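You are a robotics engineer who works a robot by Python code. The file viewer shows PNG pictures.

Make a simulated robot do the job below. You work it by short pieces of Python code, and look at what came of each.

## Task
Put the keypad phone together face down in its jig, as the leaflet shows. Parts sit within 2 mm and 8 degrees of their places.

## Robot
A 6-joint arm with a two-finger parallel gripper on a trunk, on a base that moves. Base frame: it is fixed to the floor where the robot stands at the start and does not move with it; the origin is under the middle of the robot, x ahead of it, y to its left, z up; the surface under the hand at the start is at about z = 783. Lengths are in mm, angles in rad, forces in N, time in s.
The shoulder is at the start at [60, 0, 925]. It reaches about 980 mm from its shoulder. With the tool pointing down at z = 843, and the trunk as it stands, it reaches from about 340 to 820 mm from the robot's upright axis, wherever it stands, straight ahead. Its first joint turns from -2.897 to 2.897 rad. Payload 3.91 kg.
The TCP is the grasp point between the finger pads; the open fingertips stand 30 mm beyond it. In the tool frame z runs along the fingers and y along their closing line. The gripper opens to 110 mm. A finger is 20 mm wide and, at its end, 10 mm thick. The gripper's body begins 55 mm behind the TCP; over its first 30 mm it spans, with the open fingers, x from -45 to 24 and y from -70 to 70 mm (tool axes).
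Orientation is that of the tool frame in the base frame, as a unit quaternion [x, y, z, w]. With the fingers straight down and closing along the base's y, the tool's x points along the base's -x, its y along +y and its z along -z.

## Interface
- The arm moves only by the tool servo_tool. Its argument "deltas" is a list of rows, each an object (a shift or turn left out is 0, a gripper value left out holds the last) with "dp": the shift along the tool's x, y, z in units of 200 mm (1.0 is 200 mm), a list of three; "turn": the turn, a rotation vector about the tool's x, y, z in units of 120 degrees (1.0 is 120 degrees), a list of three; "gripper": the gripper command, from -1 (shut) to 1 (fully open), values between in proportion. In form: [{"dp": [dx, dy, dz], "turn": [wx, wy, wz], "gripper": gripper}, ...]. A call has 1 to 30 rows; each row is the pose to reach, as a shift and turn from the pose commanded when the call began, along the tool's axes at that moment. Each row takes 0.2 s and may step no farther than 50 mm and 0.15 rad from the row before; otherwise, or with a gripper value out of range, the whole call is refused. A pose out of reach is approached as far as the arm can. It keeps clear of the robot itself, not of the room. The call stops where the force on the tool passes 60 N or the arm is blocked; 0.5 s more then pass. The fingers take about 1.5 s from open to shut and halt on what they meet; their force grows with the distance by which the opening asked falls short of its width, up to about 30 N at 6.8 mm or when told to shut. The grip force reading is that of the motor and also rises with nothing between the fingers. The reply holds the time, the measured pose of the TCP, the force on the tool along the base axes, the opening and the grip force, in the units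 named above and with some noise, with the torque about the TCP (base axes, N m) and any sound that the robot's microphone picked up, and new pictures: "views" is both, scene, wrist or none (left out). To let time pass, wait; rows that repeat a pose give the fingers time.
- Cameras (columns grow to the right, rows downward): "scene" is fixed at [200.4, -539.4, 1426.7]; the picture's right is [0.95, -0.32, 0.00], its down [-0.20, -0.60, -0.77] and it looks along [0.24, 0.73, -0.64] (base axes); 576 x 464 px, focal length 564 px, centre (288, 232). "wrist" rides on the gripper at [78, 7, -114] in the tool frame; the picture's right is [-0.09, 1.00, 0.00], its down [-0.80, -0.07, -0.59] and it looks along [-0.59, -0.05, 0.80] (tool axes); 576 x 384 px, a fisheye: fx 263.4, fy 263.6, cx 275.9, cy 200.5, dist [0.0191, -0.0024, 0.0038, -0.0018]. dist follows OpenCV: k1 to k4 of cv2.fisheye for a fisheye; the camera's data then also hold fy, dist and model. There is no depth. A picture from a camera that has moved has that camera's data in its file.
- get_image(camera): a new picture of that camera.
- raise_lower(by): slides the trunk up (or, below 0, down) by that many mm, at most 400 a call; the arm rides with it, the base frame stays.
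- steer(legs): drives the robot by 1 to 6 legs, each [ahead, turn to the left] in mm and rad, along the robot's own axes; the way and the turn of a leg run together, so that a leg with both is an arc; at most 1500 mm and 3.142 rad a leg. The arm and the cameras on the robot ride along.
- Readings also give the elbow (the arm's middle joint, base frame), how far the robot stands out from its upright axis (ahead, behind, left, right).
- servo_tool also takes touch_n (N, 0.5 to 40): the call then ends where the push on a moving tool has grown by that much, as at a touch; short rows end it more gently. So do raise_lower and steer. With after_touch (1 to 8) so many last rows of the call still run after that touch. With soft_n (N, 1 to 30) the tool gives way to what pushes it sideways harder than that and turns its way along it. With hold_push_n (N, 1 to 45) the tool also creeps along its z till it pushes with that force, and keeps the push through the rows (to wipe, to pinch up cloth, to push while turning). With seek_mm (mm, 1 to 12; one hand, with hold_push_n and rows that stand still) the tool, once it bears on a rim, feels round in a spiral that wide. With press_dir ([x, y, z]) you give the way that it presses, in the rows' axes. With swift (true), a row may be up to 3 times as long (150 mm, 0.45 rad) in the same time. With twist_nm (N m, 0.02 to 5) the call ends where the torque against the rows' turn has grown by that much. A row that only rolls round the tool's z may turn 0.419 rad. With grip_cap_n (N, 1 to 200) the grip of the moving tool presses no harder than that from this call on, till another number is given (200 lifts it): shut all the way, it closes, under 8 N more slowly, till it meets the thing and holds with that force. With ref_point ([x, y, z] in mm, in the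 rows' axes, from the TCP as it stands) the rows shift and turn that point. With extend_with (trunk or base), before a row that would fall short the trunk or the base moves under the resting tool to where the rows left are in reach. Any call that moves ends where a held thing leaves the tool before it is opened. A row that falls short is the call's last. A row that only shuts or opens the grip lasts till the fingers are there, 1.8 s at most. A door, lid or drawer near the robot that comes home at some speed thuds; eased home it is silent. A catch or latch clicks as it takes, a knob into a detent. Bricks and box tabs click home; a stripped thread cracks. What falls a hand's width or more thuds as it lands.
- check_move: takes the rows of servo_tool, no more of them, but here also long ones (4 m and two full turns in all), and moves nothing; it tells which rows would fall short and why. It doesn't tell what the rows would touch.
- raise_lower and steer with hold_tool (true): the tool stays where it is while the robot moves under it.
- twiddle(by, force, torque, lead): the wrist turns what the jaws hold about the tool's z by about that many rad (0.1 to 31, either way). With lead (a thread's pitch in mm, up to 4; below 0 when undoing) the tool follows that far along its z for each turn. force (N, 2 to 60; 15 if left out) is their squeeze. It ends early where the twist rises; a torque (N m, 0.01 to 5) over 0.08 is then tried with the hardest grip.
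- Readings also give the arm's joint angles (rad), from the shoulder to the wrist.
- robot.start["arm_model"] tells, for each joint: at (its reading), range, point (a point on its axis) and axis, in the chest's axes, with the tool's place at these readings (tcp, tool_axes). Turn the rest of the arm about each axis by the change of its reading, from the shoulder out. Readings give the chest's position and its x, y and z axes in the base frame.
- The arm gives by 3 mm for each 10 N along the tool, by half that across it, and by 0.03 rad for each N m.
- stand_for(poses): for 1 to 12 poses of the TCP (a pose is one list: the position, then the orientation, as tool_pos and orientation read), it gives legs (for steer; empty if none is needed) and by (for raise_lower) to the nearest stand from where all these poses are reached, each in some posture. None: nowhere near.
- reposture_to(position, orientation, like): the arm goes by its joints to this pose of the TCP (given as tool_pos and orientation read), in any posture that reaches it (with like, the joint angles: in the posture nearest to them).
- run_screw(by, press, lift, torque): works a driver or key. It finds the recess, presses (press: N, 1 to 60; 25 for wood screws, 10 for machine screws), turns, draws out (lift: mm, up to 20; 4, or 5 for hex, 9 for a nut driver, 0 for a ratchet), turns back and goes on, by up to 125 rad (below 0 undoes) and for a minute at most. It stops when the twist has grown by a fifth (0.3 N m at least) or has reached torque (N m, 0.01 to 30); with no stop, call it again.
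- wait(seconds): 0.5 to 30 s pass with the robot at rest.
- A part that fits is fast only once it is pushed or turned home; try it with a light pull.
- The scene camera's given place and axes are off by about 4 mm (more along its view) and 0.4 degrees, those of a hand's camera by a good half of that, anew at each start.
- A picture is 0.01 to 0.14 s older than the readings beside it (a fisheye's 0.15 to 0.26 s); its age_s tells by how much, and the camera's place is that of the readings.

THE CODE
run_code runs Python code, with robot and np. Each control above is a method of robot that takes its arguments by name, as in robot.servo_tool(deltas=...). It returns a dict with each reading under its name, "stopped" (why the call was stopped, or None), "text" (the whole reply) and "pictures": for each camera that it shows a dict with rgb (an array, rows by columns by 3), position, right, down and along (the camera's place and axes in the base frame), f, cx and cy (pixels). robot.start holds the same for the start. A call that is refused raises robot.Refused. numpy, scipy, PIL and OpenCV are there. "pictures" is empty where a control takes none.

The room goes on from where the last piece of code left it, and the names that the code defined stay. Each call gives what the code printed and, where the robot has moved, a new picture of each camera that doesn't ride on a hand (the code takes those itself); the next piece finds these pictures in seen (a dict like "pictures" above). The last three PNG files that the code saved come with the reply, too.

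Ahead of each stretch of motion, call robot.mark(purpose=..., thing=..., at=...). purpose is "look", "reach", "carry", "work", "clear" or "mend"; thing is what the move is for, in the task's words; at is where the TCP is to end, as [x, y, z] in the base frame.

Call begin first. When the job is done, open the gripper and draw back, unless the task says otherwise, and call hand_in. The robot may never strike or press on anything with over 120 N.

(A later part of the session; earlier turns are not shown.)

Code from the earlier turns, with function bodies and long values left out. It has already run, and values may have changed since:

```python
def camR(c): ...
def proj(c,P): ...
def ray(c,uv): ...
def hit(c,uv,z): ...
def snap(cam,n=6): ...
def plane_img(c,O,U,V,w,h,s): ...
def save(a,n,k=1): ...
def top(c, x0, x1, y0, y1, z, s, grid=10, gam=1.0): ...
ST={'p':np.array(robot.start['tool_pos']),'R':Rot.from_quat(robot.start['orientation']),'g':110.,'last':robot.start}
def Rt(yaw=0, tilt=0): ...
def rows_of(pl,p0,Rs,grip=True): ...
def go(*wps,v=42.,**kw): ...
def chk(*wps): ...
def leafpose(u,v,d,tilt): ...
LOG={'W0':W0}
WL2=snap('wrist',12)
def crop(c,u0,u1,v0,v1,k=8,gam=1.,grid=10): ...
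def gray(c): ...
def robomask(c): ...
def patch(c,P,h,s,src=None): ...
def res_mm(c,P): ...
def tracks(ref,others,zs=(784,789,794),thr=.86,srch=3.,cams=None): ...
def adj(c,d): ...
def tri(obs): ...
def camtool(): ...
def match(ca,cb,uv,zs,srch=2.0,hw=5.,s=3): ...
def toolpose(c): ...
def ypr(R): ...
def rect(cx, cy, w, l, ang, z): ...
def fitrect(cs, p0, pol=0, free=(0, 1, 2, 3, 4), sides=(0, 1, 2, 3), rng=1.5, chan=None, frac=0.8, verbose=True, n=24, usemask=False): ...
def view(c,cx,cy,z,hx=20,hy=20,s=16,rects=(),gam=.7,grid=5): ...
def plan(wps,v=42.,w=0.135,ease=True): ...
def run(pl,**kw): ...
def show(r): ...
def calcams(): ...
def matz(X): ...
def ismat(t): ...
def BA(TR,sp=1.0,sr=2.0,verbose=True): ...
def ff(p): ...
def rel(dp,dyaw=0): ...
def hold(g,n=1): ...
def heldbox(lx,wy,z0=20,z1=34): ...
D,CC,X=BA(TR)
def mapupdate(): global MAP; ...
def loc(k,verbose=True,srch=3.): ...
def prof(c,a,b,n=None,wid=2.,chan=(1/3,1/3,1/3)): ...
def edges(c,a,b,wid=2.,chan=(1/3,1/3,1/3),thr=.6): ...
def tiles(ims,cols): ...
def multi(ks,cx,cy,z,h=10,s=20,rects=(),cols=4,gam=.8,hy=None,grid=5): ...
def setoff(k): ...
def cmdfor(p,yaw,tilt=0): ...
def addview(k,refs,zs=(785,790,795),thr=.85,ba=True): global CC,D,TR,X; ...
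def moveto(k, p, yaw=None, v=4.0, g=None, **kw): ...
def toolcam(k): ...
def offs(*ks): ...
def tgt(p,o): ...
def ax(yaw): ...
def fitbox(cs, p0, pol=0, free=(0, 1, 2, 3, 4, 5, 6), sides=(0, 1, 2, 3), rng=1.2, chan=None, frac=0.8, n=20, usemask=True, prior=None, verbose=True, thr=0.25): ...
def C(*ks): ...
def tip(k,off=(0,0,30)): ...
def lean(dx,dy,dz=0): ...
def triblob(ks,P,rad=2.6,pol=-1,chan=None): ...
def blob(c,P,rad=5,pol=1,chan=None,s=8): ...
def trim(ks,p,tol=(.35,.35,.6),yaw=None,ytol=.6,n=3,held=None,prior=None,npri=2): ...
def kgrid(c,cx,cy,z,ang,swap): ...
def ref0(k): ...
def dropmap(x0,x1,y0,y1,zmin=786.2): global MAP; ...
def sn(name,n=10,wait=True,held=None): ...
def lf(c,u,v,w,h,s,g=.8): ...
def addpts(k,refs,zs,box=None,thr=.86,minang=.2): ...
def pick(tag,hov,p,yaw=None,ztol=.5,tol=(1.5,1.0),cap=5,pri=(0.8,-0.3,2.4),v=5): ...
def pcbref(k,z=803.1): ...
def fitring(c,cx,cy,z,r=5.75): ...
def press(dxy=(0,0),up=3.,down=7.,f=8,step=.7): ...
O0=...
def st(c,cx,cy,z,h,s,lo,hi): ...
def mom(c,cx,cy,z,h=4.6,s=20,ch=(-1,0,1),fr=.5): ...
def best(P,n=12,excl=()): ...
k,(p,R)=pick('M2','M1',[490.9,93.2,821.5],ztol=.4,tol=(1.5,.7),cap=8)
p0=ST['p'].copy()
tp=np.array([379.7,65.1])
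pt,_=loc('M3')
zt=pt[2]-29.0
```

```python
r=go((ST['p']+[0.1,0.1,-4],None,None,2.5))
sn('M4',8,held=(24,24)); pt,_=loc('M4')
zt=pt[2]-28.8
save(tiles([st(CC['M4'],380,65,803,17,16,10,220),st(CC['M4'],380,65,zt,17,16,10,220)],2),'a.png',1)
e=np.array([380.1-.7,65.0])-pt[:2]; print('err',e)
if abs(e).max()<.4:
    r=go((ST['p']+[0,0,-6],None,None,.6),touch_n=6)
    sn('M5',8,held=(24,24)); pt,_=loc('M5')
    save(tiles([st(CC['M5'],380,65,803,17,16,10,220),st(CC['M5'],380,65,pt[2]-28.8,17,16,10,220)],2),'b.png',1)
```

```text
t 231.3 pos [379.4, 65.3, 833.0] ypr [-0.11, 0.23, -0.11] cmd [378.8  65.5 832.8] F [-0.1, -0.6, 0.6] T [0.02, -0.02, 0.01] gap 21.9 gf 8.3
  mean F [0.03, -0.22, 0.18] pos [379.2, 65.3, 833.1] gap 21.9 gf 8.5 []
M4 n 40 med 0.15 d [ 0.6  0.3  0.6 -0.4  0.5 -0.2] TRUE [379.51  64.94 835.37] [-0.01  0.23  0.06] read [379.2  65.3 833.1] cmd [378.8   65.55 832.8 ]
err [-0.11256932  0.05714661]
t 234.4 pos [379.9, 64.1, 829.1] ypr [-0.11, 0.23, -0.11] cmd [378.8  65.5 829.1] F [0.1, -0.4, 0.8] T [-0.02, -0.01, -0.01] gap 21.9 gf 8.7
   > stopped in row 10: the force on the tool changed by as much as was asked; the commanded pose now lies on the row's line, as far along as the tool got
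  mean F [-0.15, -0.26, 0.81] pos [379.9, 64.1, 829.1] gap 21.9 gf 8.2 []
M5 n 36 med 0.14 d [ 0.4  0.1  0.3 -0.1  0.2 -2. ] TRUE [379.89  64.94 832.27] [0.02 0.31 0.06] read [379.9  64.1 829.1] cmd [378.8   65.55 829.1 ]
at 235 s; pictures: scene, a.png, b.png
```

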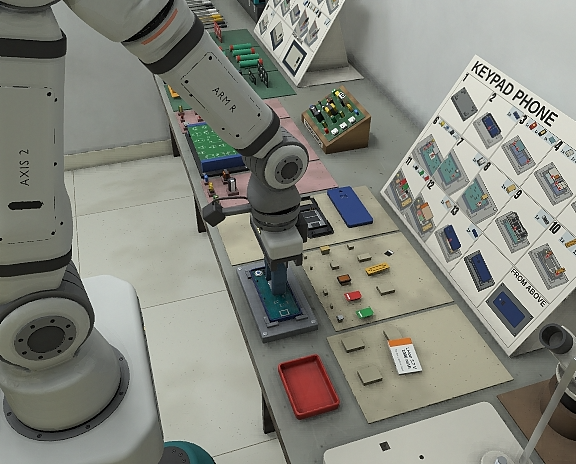

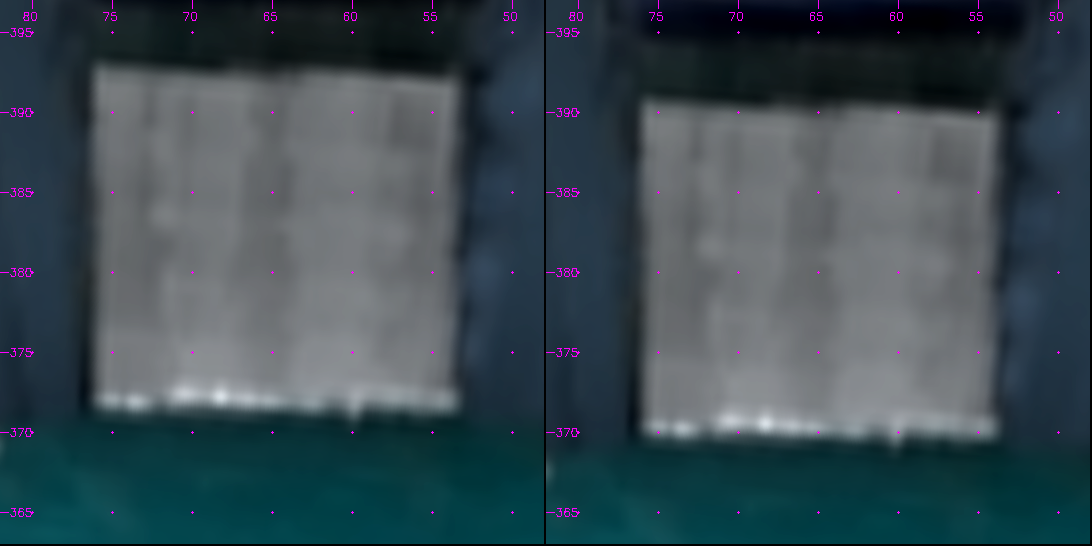

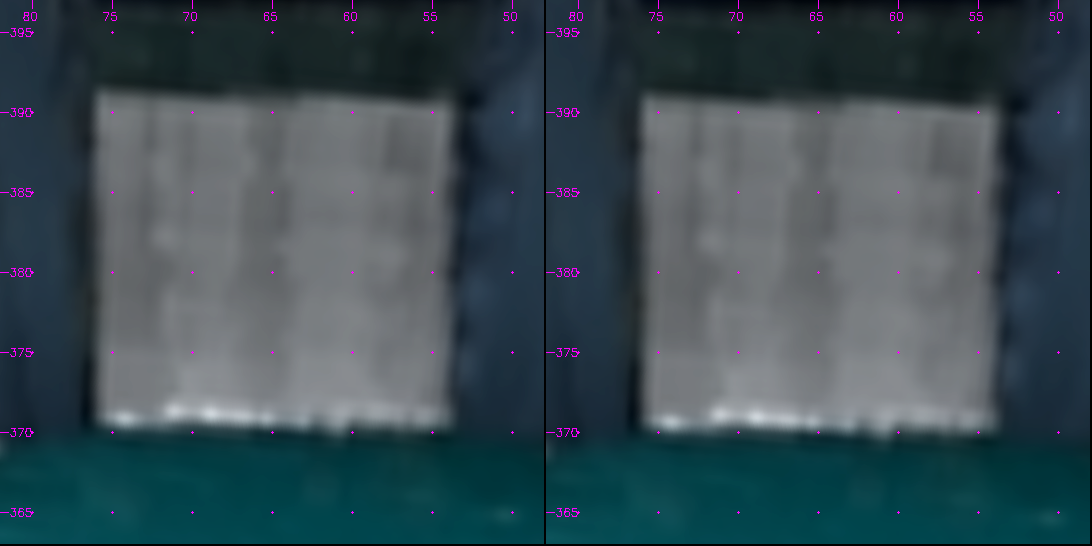

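```python
robot.mark(purpose="clear",thing="shield can",at=[380,65,838])
p=ST['p']+[0,0,.8]
run([(p,ST['R'],27),(p+[0,0,2],ST['R'],27),(p+[0,0,5.5],ST['R'],27)],grip_cap_n=200)
sn('M6',10); pt,_=loc('M6')
fitrect([CC['M6']],(380.1,65,20.3,21.8,0,803.6),pol=1,free=(0,1,2,3,4),chan=(1,0,0))
save(tiles([st(CC['M6'],380,65,803.6,17,20,10,220)],1),'a.png',1)
```

```text
t 236.1 pos [379.1, 64.8, 835.8] ypr [-0.11, 0.23, -0.11] cmd [378.8  65.5 835.4] F [1.0, 0.6, -0.9] T [0.01, -0.01, 0.01] gap 26.7 gf 0.0
  mean F [0.0, 0.08, -0.05] pos [379.2, 64.9, 835.6] gap 26.7 gf 0.0 []
M6 n 38 med 0.17 d [ 0.9  0.2 -0.3 -0.9 -0.7 -1.2] TRUE [379.94  65.04 837.76] [-0.    0.25  0.1 ] read [379.2  64.9 835.6] cmd [378.8   65.55 835.4 ]
rect [380.02  64.92  20.36  22.13  -0.22 803.6 ] n [24, 24, 24, 24] res [0.0, -0.01, -0.01, -0.01] mad 0.11
at 237 s; pictures: scene, a.png
```

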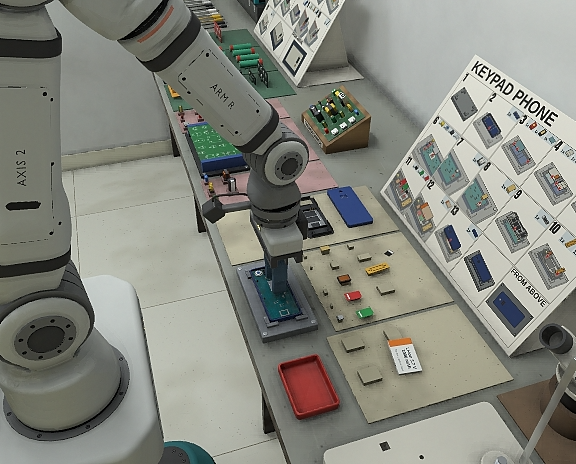

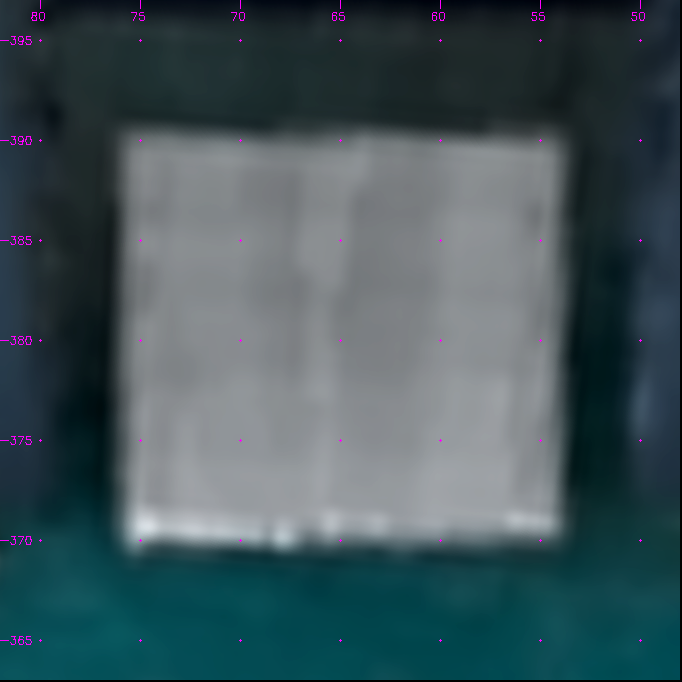

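```python
robot.mark(purpose="work",thing="shield can",at=[380,65,833.6])
p=ST['p'].copy()
run([(p,ST['R'],0),(p+[0,0,-.7],ST['R'],0)],grip_cap_n=200)
r=go((ST['p']+[0,0,-8],None,None,.7),touch_n=10)
sn('M7',6); loc('M7')
```

```text
t 237.9 pos [379.8, 65.4, 834.4] ypr [-0.11, 0.23, -0.11] cmd [378.8  65.5 834.7] F [-0.7, -0.2, 0.1] T [0.04, 0.0, 0.04] gap 0.0 gf 24.0
t 240.6 pos [379.5, 65.7, 831.5] ypr [-0.11, 0.23, -0.11] cmd [378.8  65.5 831.5] F [0.2, 0.2, -0.1] T [-0.02, -0.03, 0.01] gap 0.0 gf 23.3
   > heard: snap
   > stopped in row 11: the force on the tool changed by as much as was asked; the commanded pose now lies on the row's line, as far along as the tool got
  mean F [-0.22, 0.13, 0.96] pos [378.8, 64.8, 832.0] gap 0.0 gf 23.0 []
M7 n 44 med 0.13 d [-0.2  0.1  0.3 -0.   0.3  1.7] TRUE [379.61  65.26 834.27] [0.   0.11 0.07] read [378.8  64.8 832. ] cmd [378.8   65.55 831.5 ]
at 241 s; pictures: scene
```

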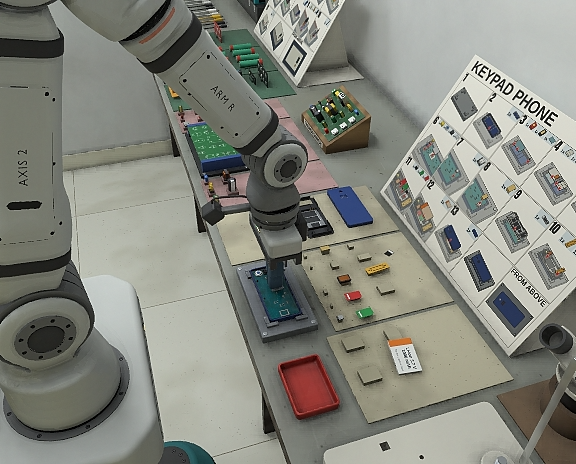

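```python
ks=best([454.5,-20,795],8); print(ks)
save(multi(ks,454.5,-20,795,11,15,cols=4),'a.png',1)
old=[k for k in CC if k[0] in 'ABCDEFGHSW' or (k[0]=='T' and int(k[1:])<25) or k in('I0','I1','I2','I3','I4','I5')]
ks2=best([375,5.7,803],8,excl=old); print(ks2)
save(multi(ks2,375,5.7,803.7,14,12,cols=4),'b.png',1)
ks3=best([489,130,795],8); print(ks3)
save(multi(ks3,489,130,795,13,13,cols=4),'c.png',1)
```

```text
['E3', 'E1', 'J2b', 'J1', 'G3', 'G1', 'C7', 'K2b']
['J2a', 'J1', 'K2b', 'L2b', 'L1', 'K1', 'M5', 'M3']
['G2', 'G1', 'C5', 'C2', 'M2b', 'M1', 'B5', 'B6']
at 241 s; pictures: a.png, b.png, c.png
```

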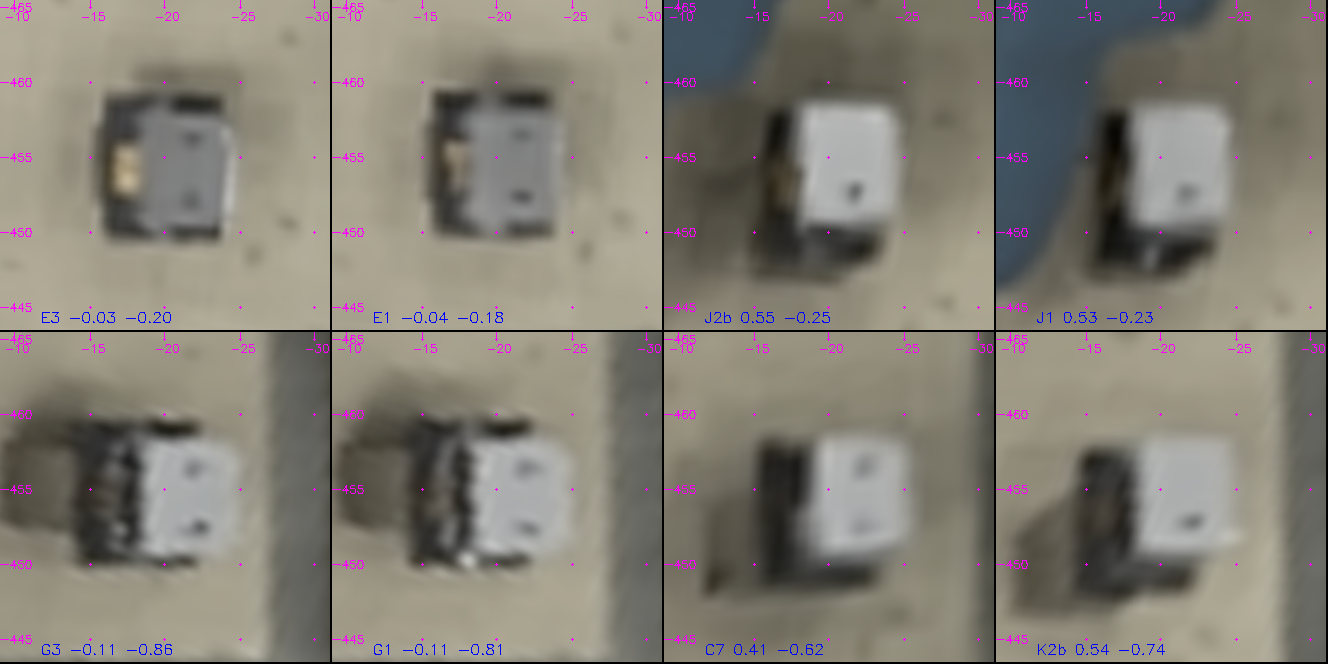

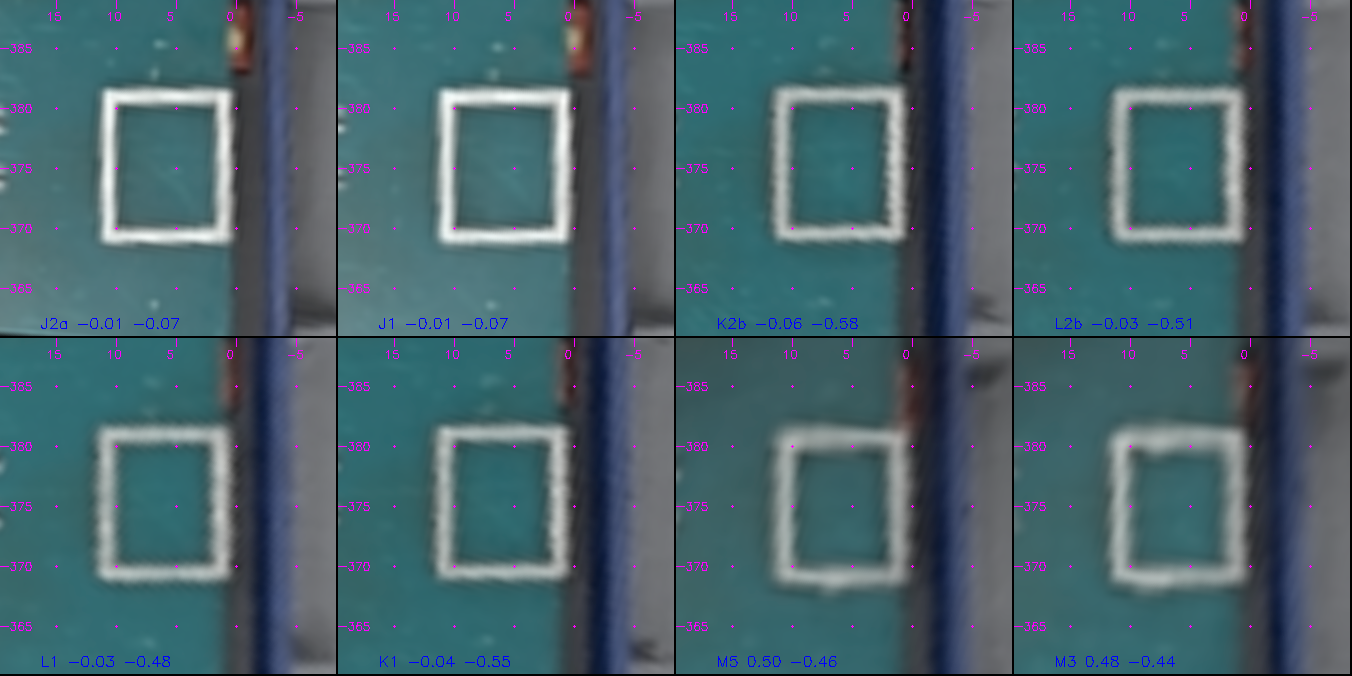

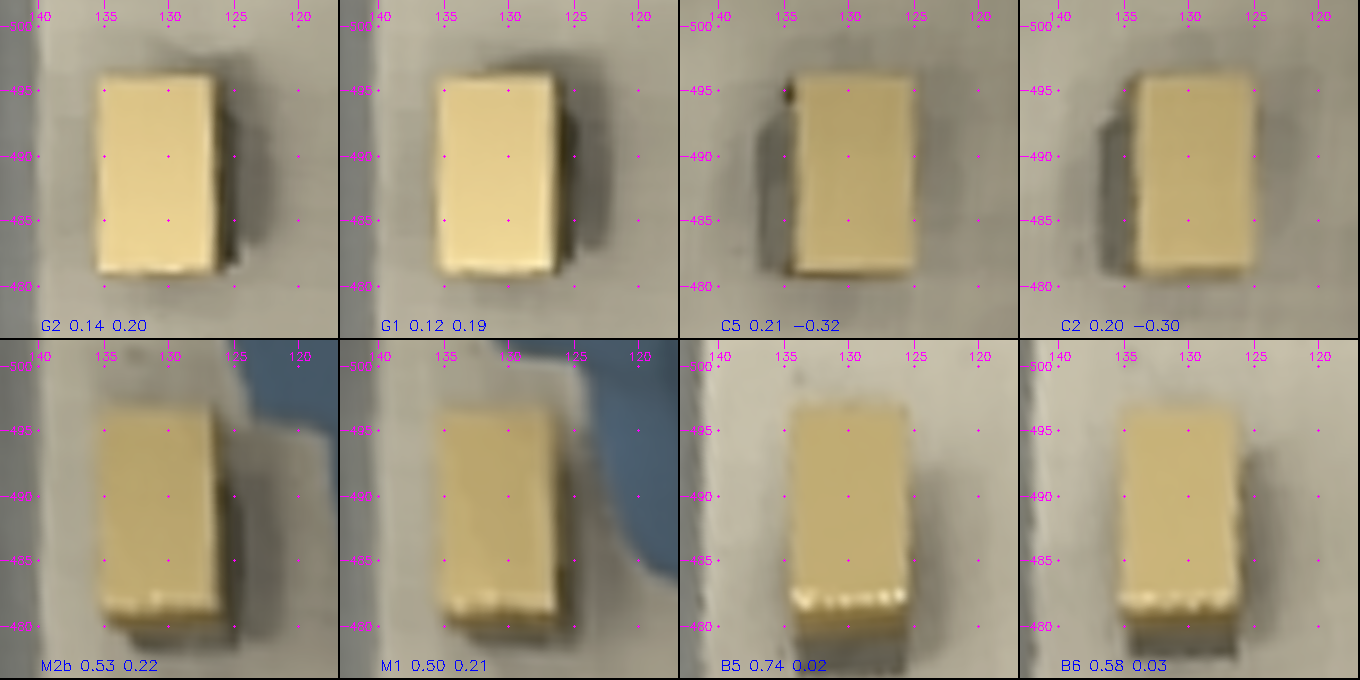

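```python
print('frame'); 
pf=fitrect(C('J2a','J1'),(375.15,5.7,12.9,10.9,0,803.7),pol=1,free=(0,1,2,3,4),chan=(1,0,0),rng=.8)
pi_=fitrect(C('J2a','J1'),(375.15,5.7,10.6,8.6,0,803.7),pol=-1,free=(0,1,2,3,4),chan=(1,0,0),rng=.8)
for k in ['J2a','J1']: pcbref(k)
print('base')
pb=fitrect(C('E3','E1'),(454.5,-20,10,8,0,792.8),pol=-1,free=(0,1,2,3,4),sides=(0,1,3),rng=1.)
print('dimples')
for P in [(456.4,-21.7,795.5),(452.3,-21.7,795.5)]:
    try: print(triblob(['E3','E1','G3','G1','C7'],np.array(P),1.5,-1))
    except Exception as e: print(e)
try: print(triblob(['E3','E1','G3','G1','J2b','K2b','J1'],np.array((452.3,-21.7,795.5)),1.5,-1))
except Exception as e: print(e)
save(multi(['E3','E2','G3','J2b','K2b','L2b','L1','M2b'],454.5,-20,792.5,9,19,cols=4),'a.png',1)
ims=[lf(LOG[k],u,v,w,h,s) for k,u,v,w,h,s in [('WL2',10+81,31+88,170,92,7)]]
save(ims[0],'b.png',1)
```

```text
frame
rect [375.16   5.79  12.72  10.74   0.18 803.7 ] n [48, 48, 48, 48] res [-0.0, -0.0, -0.0, 0.0] mad 0.01
rect [375.09   5.85  10.49   8.51  -0.08 803.7 ] n [48, 48, 48, 48] res [0.0, -0.0, 0.0, 0.0] mad 0.0
J2a [('ring', [361.64, 98.36, 5.75]), ('base', [380.12, 65.18, 17.68, 19.7])]
J1 [('ring', [361.62, 98.39, 5.75]), ('base', [380.1, 65.16, 17.67, 19.77])]
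base
rect [454.33 -19.86  10.08   8.07  -0.34 792.8 ] n [48, 48, 48] res [0.01, 0.0, 0.0] mad 0.11
dimples
[456.69074625 -21.7844585  795.36190968]
[452.18839487 -21.98129794 795.05534625]
[452.32696781 -21.6441695  795.47520236]
Traceback (most recent call last):
  File "code125", line 14, in <module>
    ims=[lf(LOG[k],u,v,w,h,s) for k,u,v,w,h,s in [('WL2',10+81,31+88,170,92,7)]]
            ~~~^^^
KeyError: 'WL2'
at 241 s; pictures: a.png
```

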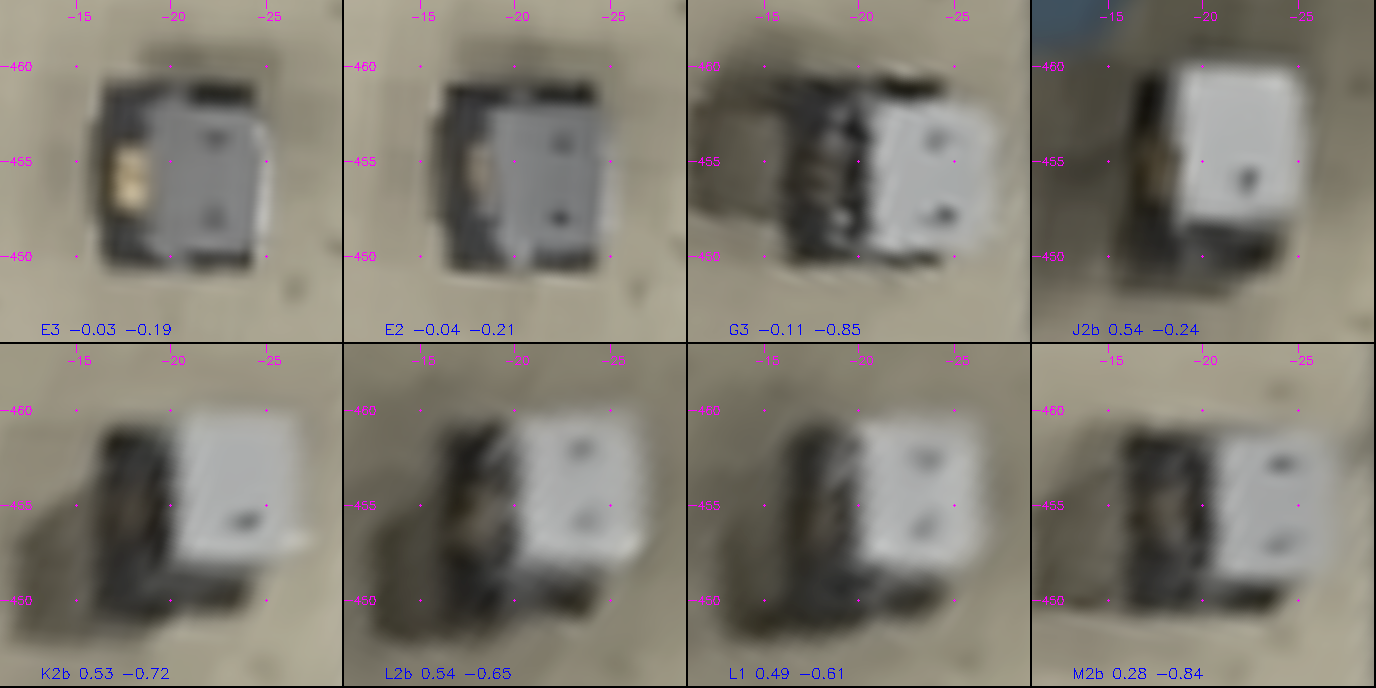

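```python
dropmap(446,463,-28,-13)
robot.mark(purpose="reach",thing="USB connector",at=[454.4,-21.4,823.9])
r=go((ST['p']+[0,0,10],None,0,20),([400,42,848],None,15),([447,-13,839],None,15),(tgt([454.4,-21.4,832],np.array(O0)),Rt(0),15,20),grip_cap_n=200)
sn('N1'); loc('N1')
save(multi(['N1'],454.4,-20.2,795.3,12,22,cols=1),'a.png',1)
```

```text
dropped 3
t 242.7 pos [455.2, -22.0, 829.8] ypr [-0.11, 0.23, -0.11] cmd [453.4 -21.  829.8] F [0.2, -0.4, 0.0] T [0.01, 0.02, -0.01] gap 14.8 gf 0.2
  mean F [-0.14, 0.28, 0.08] pos [455.2, -21.8, 829.8] gap 14.8 gf 0.0 []
N1 n 34 med 0.37 d [ 0.7 -1.   0.3  2.   0.9 -0.2] TRUE [455.53 -21.66 832.01] [0.01 0.28 0.03] read [455.2 -21.8 829.8] cmd [453.4  -21.05 829.8 ]
at 243 s; pictures: scene, a.png
```

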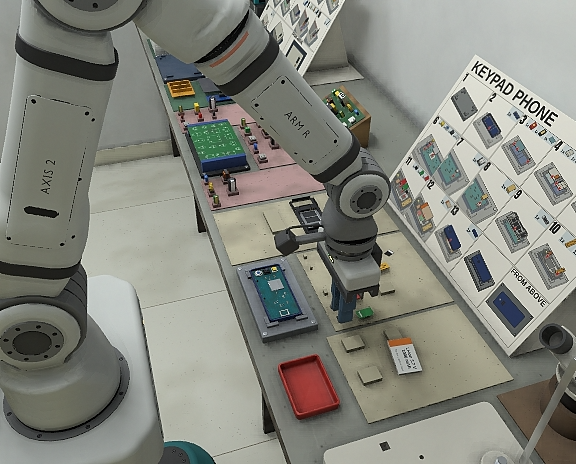

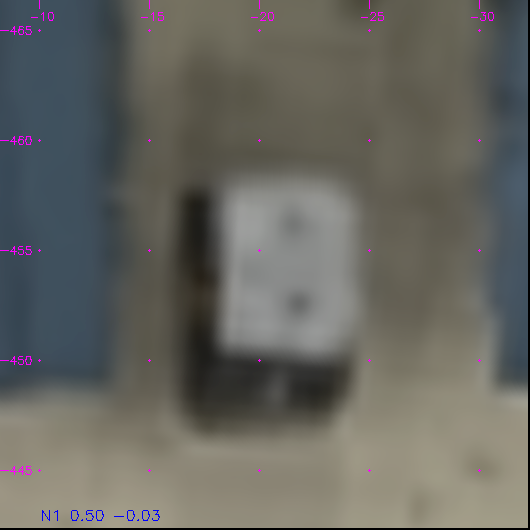

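```python
k,(p,R)=pick('N2','N1',[454.4,-21.3,823.8],ztol=.55,tol=(2,1.0),cap=6)
save(multi([k,'N2b'],454.4,-20.2,795.3,12,22,cols=2,gam=.7),'a.png',1)
for kk in [k,'N2b']:
    for P in [(456.4,-21.7,795.3),(452.4,-21.7,795.3)]:
        try: print(kk,hit(CC[kk],blob(CC[kk],np.array(P),1.5,-1),795.3).round(2))
        except Exception as e: print(e)
```

```text
t 244.1 pos [453.2, -19.7, 822.3] ypr [-0.11, 0.23, -0.11] cmd [452.7 -20.8 821.5] F [0.4, -0.2, -0.1] T [-0.01, 0.02, 0.01] gap 14.8 gf 0.1
  mean F [-0.06, -0.33, 0.14] pos [453.2, -20.1, 822.0] gap 14.8 gf 0.1 []
N2a n 28 med 0.32 d [-0.1  1.  -0.8 -0.1  0.8  0. ] TRUE [454.2  -20.57 824.07] [0.01 0.31 0.11] read [453.2 -20.1 822. ] cmd [452.71 -20.8  821.52]
err [ 0.2  -0.73 -0.27] N2a
t 245.9 pos [453.5, -20.0, 822.4] ypr [-0.11, 0.23, -0.11] cmd [452.7 -20.8 821.5] F [-0.6, 0.6, -0.4] T [-0.03, 0.01, 0.02] gap 5.3 gf 5.3
   > mean force: [0.19, -0.16, -0.09]
  mean F [-0.56, -0.2, -0.01] pos [453.5, -20.0, 822.4] gap 5.3 gf 4.5 []
N2b n 29 med 0.49 d [-0.   1.  -0.7  1.   0.6  0.7] TRUE [454.57 -20.41 824.28] [-0.02  0.39  0.11] read [453.5 -20.  822.4] cmd [452.71 -20.8  821.52]
N2a [339.95  88.11 795.3 ]
N2a [341.02  84.46 795.3 ]
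N2b [341.1   87.75 795.3 ]
N2b [341.99  85.1  795.3 ]
at 246 s; pictures: scene, a.png
```

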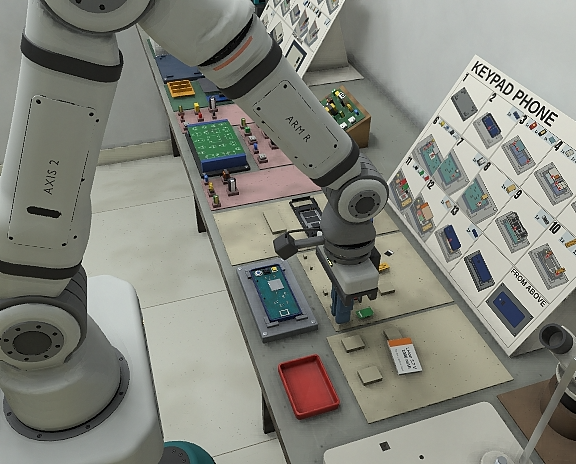

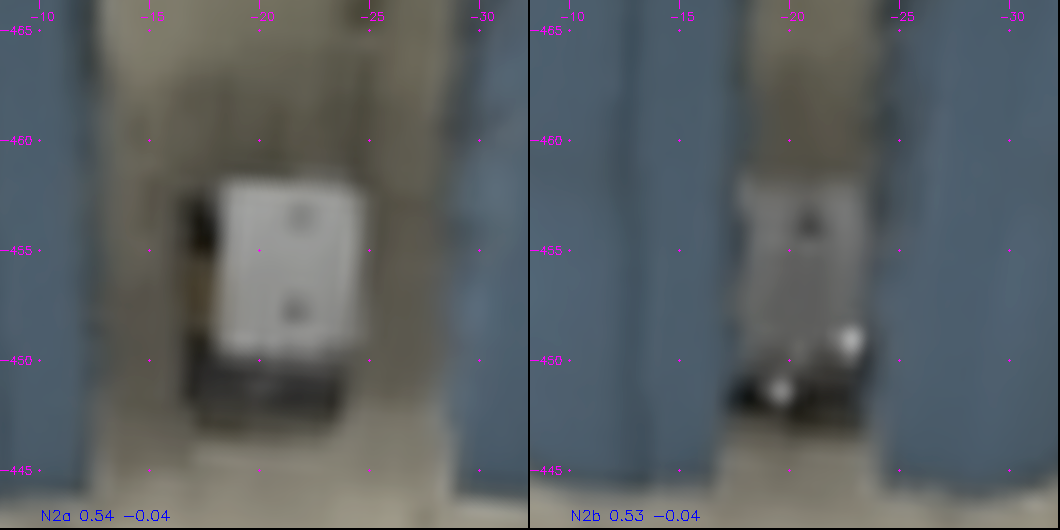

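```python
tp=np.array([375.45,4.75])
robot.mark(purpose="carry",thing="USB connector",at=[tp[0],tp[1],834.5])
p0=ST['p'].copy(); O1=np.array([1.1,-.3,2.5])
r=go((p0+[0,0,6],None,None,8),(p0+[-8,2,19],None,None,25),(tgt([tp[0]+8,tp[1]-2,845],O1),None,None),(tgt([tp[0],tp[1],842],O1),None,None,12),(tgt([tp[0],tp[1],838.5],O1),None,None,6))
sn('N3',10,held=(14,9)); pt,_=loc('N3')
zt=pt[2]-29.0
save(tiles([st(CC['N3'],375,5.7,803.7,13,21,10,200),st(CC['N3'],375,5.7,zt,13,21,10,200)],2),'a.png',1)
```

```text
t 248.2 pos [376.8, 3.8, 837.5] ypr [-0.11, 0.23, -0.11] cmd [374.3   5.  836. ] F [-0.5, -0.4, 0.1] T [-0.02, -0.02, 0.05] gap 5.3 gf 5.3
  mean F [-0.03, 0.26, 0.11] pos [376.8, 3.8, 837.6] gap 5.3 gf 4.5 []
N3 n 30 med 0.2 d [ 1.2  1.3 -0.2  0.9 -2.4 -2.7] TRUE [375.18   4.39 839.67] [-0.03  0.23 -0.11] read [376.8   3.8 837.6] cmd [374.35   5.05 836.  ]
at 249 s; pictures: scene, a.png
```

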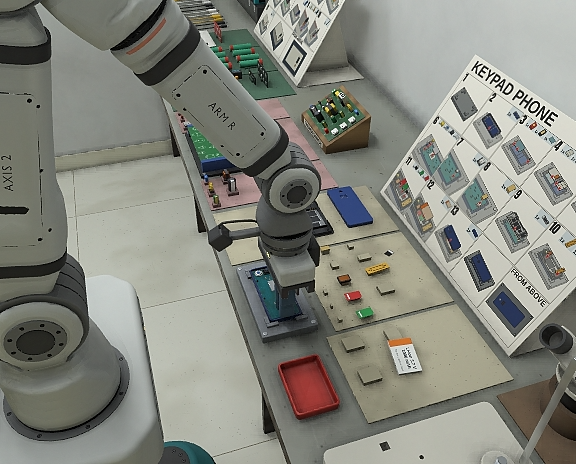

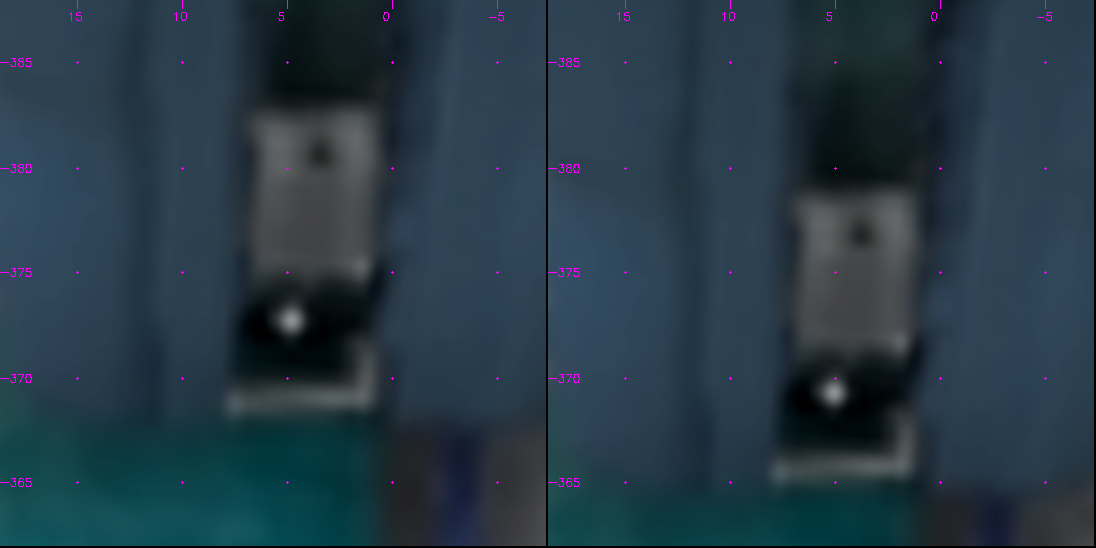

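```python
r=go((ST['p']+[0.3,0.55,-1.0],None,None,1.5),(ST['p']+[0.3,0.55,-2.2],None,None,1.2))
sn('N4',10,held=(14,9)); pt,_=loc('N4')
zt=pt[2]-29.0
print(blob(CC['N4'],np.array([pt[0]+1.7,pt[1]-.6,zt]),1.4,-1))
save(tiles([st(CC['N4'],375,5.7,803.7,13,21,10,170),st(CC['N4'],375,5.7,zt,13,21,10,170)],2),'a.png',1)
```

```text
t 249.4 pos [374.8, 4.1, 835.6] ypr [-0.11, 0.23, -0.11] cmd [374.6   5.6 833.8] F [-0.1, -0.8, 0.2] T [0.01, 0.01, 0.0] gap 5.3 gf 5.2
  mean F [-0.22, -0.04, 0.17] pos [374.8, 4.1, 835.8] gap 5.3 gf 4.8 []
N4 n 32 med 0.16 d [ 1.1 -0.3  0.2  2.2 -0.5 -2. ] TRUE [375.91   5.32 837.  ] [ 0.01  0.36 -0.08] read [374.8   4.1 835.8] cmd [374.65   5.6  833.8 ]
[377.41422013   4.75270407 808.00207562]
at 250 s; pictures: scene, a.png
```

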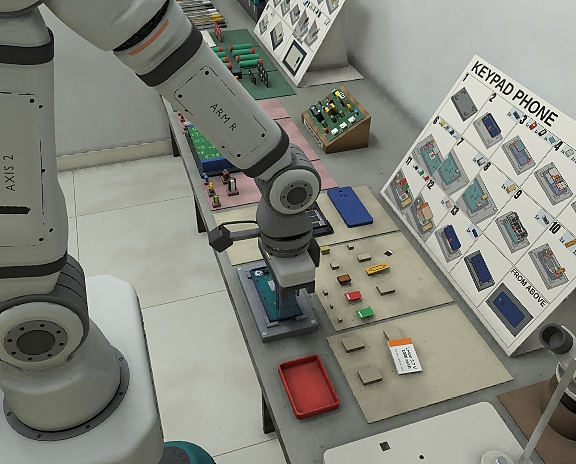

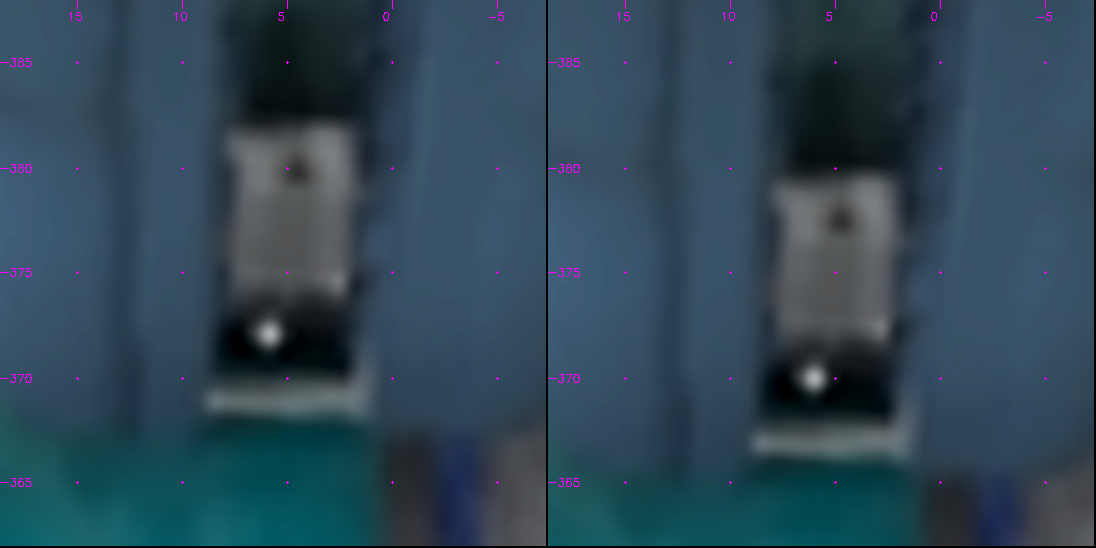

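```python
r=go((ST['p']+[-0.25,-0.3,-0.6],None,None,.8),(ST['p']+[-0.25,-0.3,-4.2],None,None,.6),touch_n=3.5)
sn('N5',10,held=(14,9)); pt,_=loc('N5')
zt=pt[2]-29.0
print(blob(CC['N5'],np.array([pt[0]+1.7,pt[1]-.6,zt]),1.4,-1))
save(tiles([st(CC['N5'],375,5.7,803.7,13,21,10,170),st(CC['N5'],375,5.7,zt,13,21,10,170)],2),'a.png',1)
```

```text
t 251.8 pos [376.1, 4.8, 831.3] ypr [-0.11, 0.23, -0.11] cmd [374.4   5.3 831.3] F [-0.2, -0.1, 1.3] T [-0.01, -0.03, -0.01] gap 5.3 gf 4.4
   > stopped in row 7: the force on the tool changed by as much as was asked; the commanded pose now lies on the row's line, as far along as the tool got
  mean F [0.46, 0.04, 0.83] pos [376.2, 4.8, 831.3] gap 5.3 gf 5.3 []
N5 n 30 med 0.19 d [ 1.5  1.5  0.6  1.8 -2.2 -0.1] TRUE [376.     5.38 834.25] [ 0.01  0.39 -0.09] read [376.2   4.8 831.3] cmd [374.4   5.3 831.3]
[377.43588044   4.82662987 805.25490384]
at 252 s; pictures: scene, a.png
```

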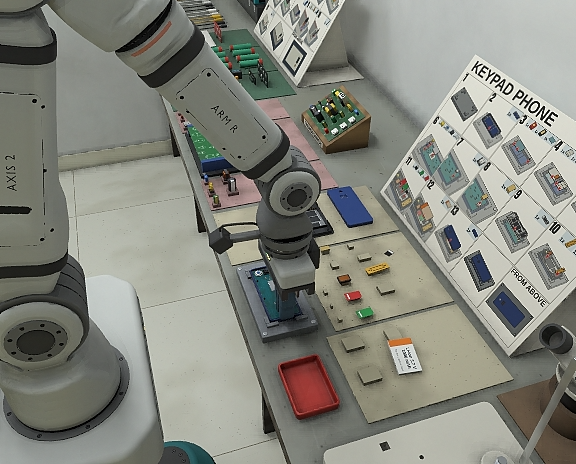

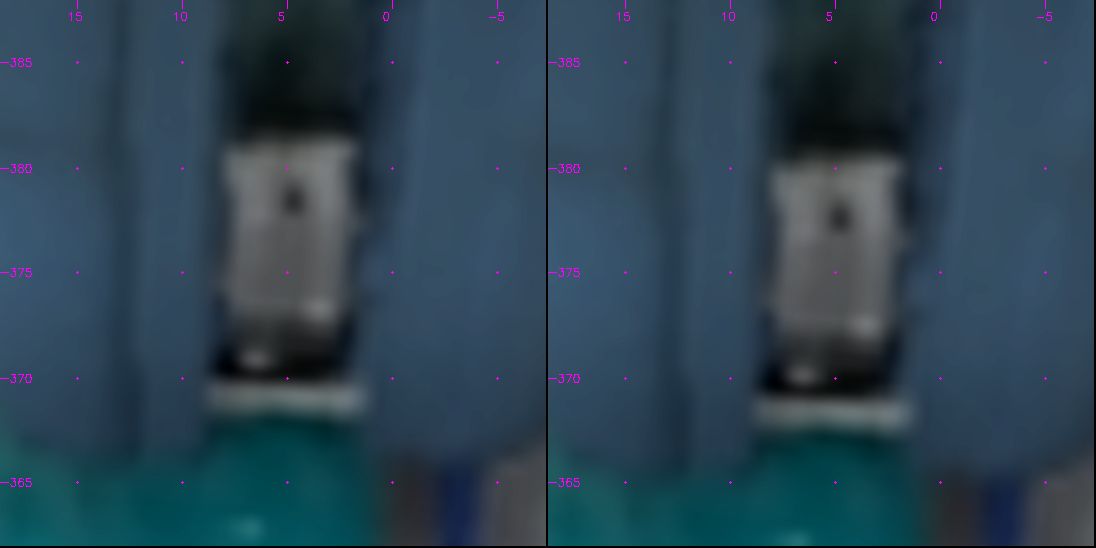

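```python
robot.mark(purpose="clear",thing="USB connector",at=[376,5.4,839])
p=ST['p']+[0,0,.6]
run([(p,ST['R'],10.5),(p+[0,0,1.5],ST['R'],10.5),(p+[0,0,4.5],ST['R'],10.5)],grip_cap_n=200)
sn('N6',10); pt,_=loc('N6')
for P in [(377.2,4.4,805.),(373.1,4.4,805.)]: print(blob(CC['N6'],np.array(P),1.4,-1).round(2))
save(tiles([st(CC['N6'],375,5.7,803.7,13,21,10,200),st(CC['N6'],375,5.7,805,13,21,10,200)],2),'a.png',1)
```

```text
t 253.5 pos [375.0, 4.8, 837.6] ypr [-0.11, 0.23, -0.11] cmd [374.4   5.3 836.4] F [-0.3, 0.4, 0.5] T [0.0, -0.03, 0.01] gap 10.6 gf 0.0
  mean F [-0.19, -0.08, -0.01] pos [375.1, 4.8, 837.4] gap 10.6 gf 0.0 []
N6 n 34 med 0.18 d [ 0.6  0.2 -0.4  0.4 -1.6 -0.8] TRUE [375.     5.58 840.05] [ 0.03  0.25 -0.09] read [375.1   4.8 837.4] cmd [374.4   5.3 836.4]
[376.51   1.67 805.  ]
[372.92   4.5  805.  ]
at 254 s; pictures: scene, a.png
```

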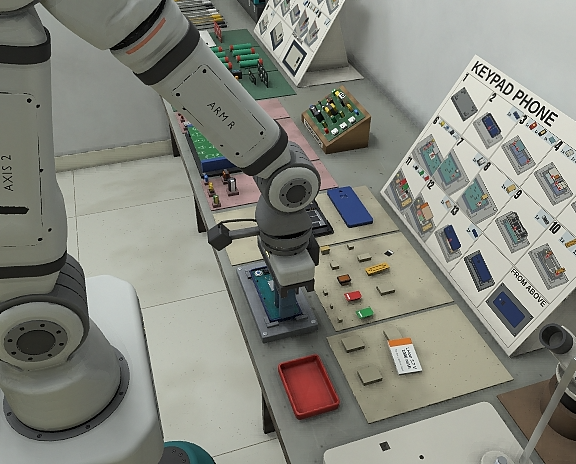

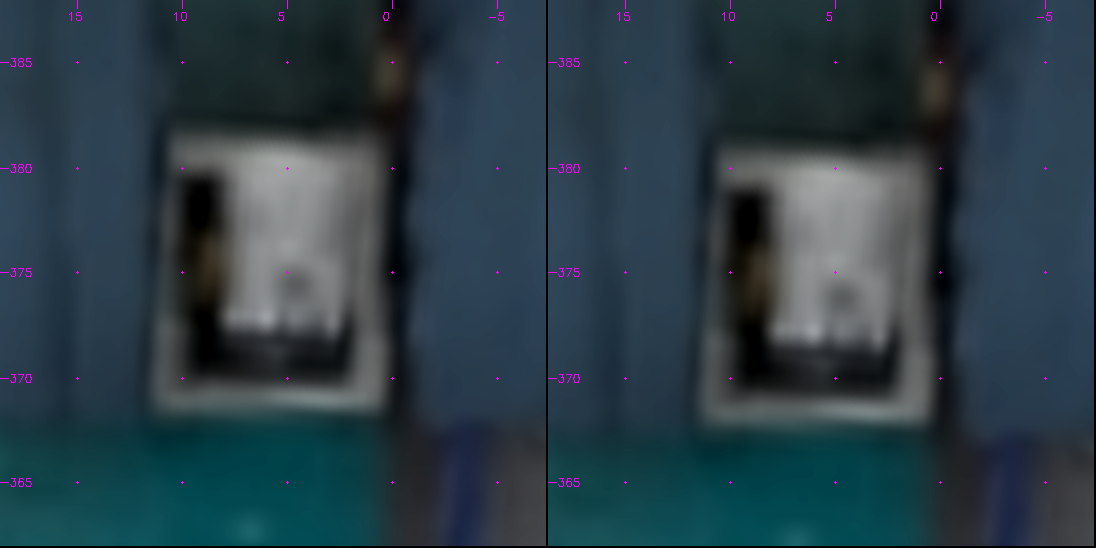

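```python
robot.mark(purpose="work",thing="USB connector",at=[375.3,5.5,835.2])
p=ST['p'].copy()
run([(p+[0,0,-1],ST['R'],0),(p+[0,0,-1.6],ST['R'],0)],grip_cap_n=200)
r=go((ST['p']+[0,0,-7],None,None,.7),touch_n=9)
sn('N7',6); loc('N7')
```

```text
t 254.9 pos [375.3, 4.4, 835.7] ypr [-0.11, 0.23, -0.11] cmd [374.4   5.3 834.8] F [0.4, -0.4, 0.7] T [-0.01, -0.01, -0.04] gap 0.0 gf 23.2
t 257.0 pos [375.7, 5.6, 834.0] ypr [-0.12, 0.23, -0.23] cmd [374.4   5.3 834. ] F [-0.4, -1.1, 1.1] T [-0.01, -0.01, -0.01] gap 0.0 gf 23.6
   > stopped in row 8: the force on the tool changed by as much as was asked; the commanded pose now lies on the row's line, as far along as the tool got
  mean F [-0.45, 0.14, 1.08] pos [375.6, 5.6, 834.0] gap 0.0 gf 23.6 []
N7 n 30 med 0.15 d [ 0.8  0.5 -0.3  2.9 -3.1 -0.7] TRUE [375.14   5.36 835.77] [ 0.    0.34 -0.11] read [375.6   5.6 834. ] cmd [374.4   5.3 834. ]
at 257 s; pictures: scene
```

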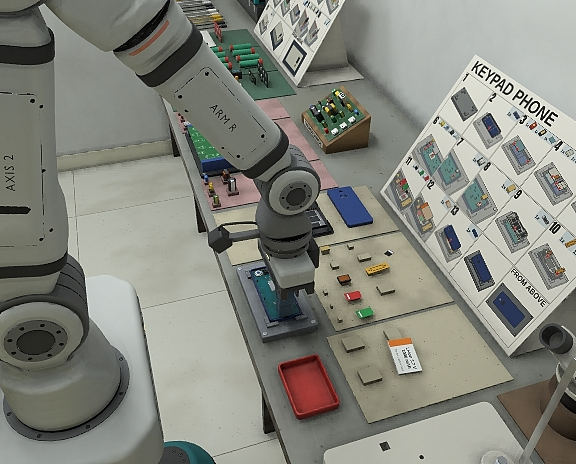

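```python
pc=fitrect(C('G2','G1','C5','C2'),(488.7,130.3,15,9,0,797.5),pol=1,free=(0,1,2,3,4,5),chan=(1,0,-1),rng=1.2,sides=(0,1,2,3))
pc2=fitbox(C('G2','G1','C5','C2','M2b','M1','B5','B6'),(488.5,130.3,15,9,0,797.,4),1,chan=(1,0,-1),sides=(1,3),free=(0,2,4,5,6))
for nm in ['WL1','WL2','WL3','S0']: print(nm, nm in globals())
ims=[lf(WL2,10+81,31+88,165,92,8)]
save(ims[0],'b.png',1)
save(multi(['S1','B1','B2','I9','L1','K2b','W0','C9'],488.5,130.3,797,14,12,cols=4),'a.png',1)
```

```text
rect [488.1  130.42  14.86   8.84   0.32 797.81] n [96, 96, 96, 96] res [-0.0, -0.0, -0.0, -0.0] mad 0.1
box [488.51, 130.3, 14.62, 9.0, 0.89, 796.44, 3.56] {(0, 1): (20, 0.09), (0, 3): (20, -0.0), (1, 1): (20, 0.09), (1, 3): (20, -0.0), (2, 1): (20, -0.11), (2, 3): (20, -0.0), (3, 1): (20, -0.11), (3, 3): (20, -0.0), (4, 1): (20, 0.05), (5, 1): (20, -0.3), (6, 1): (20, 0.3), (6, 3): (20, 0.1), (7, 1): (20, -0.25), (7, 3): (20, -0.1)}
WL1 True
WL2 True
WL3 True
S0 True
at 257 s; pictures: b.png, a.png
```

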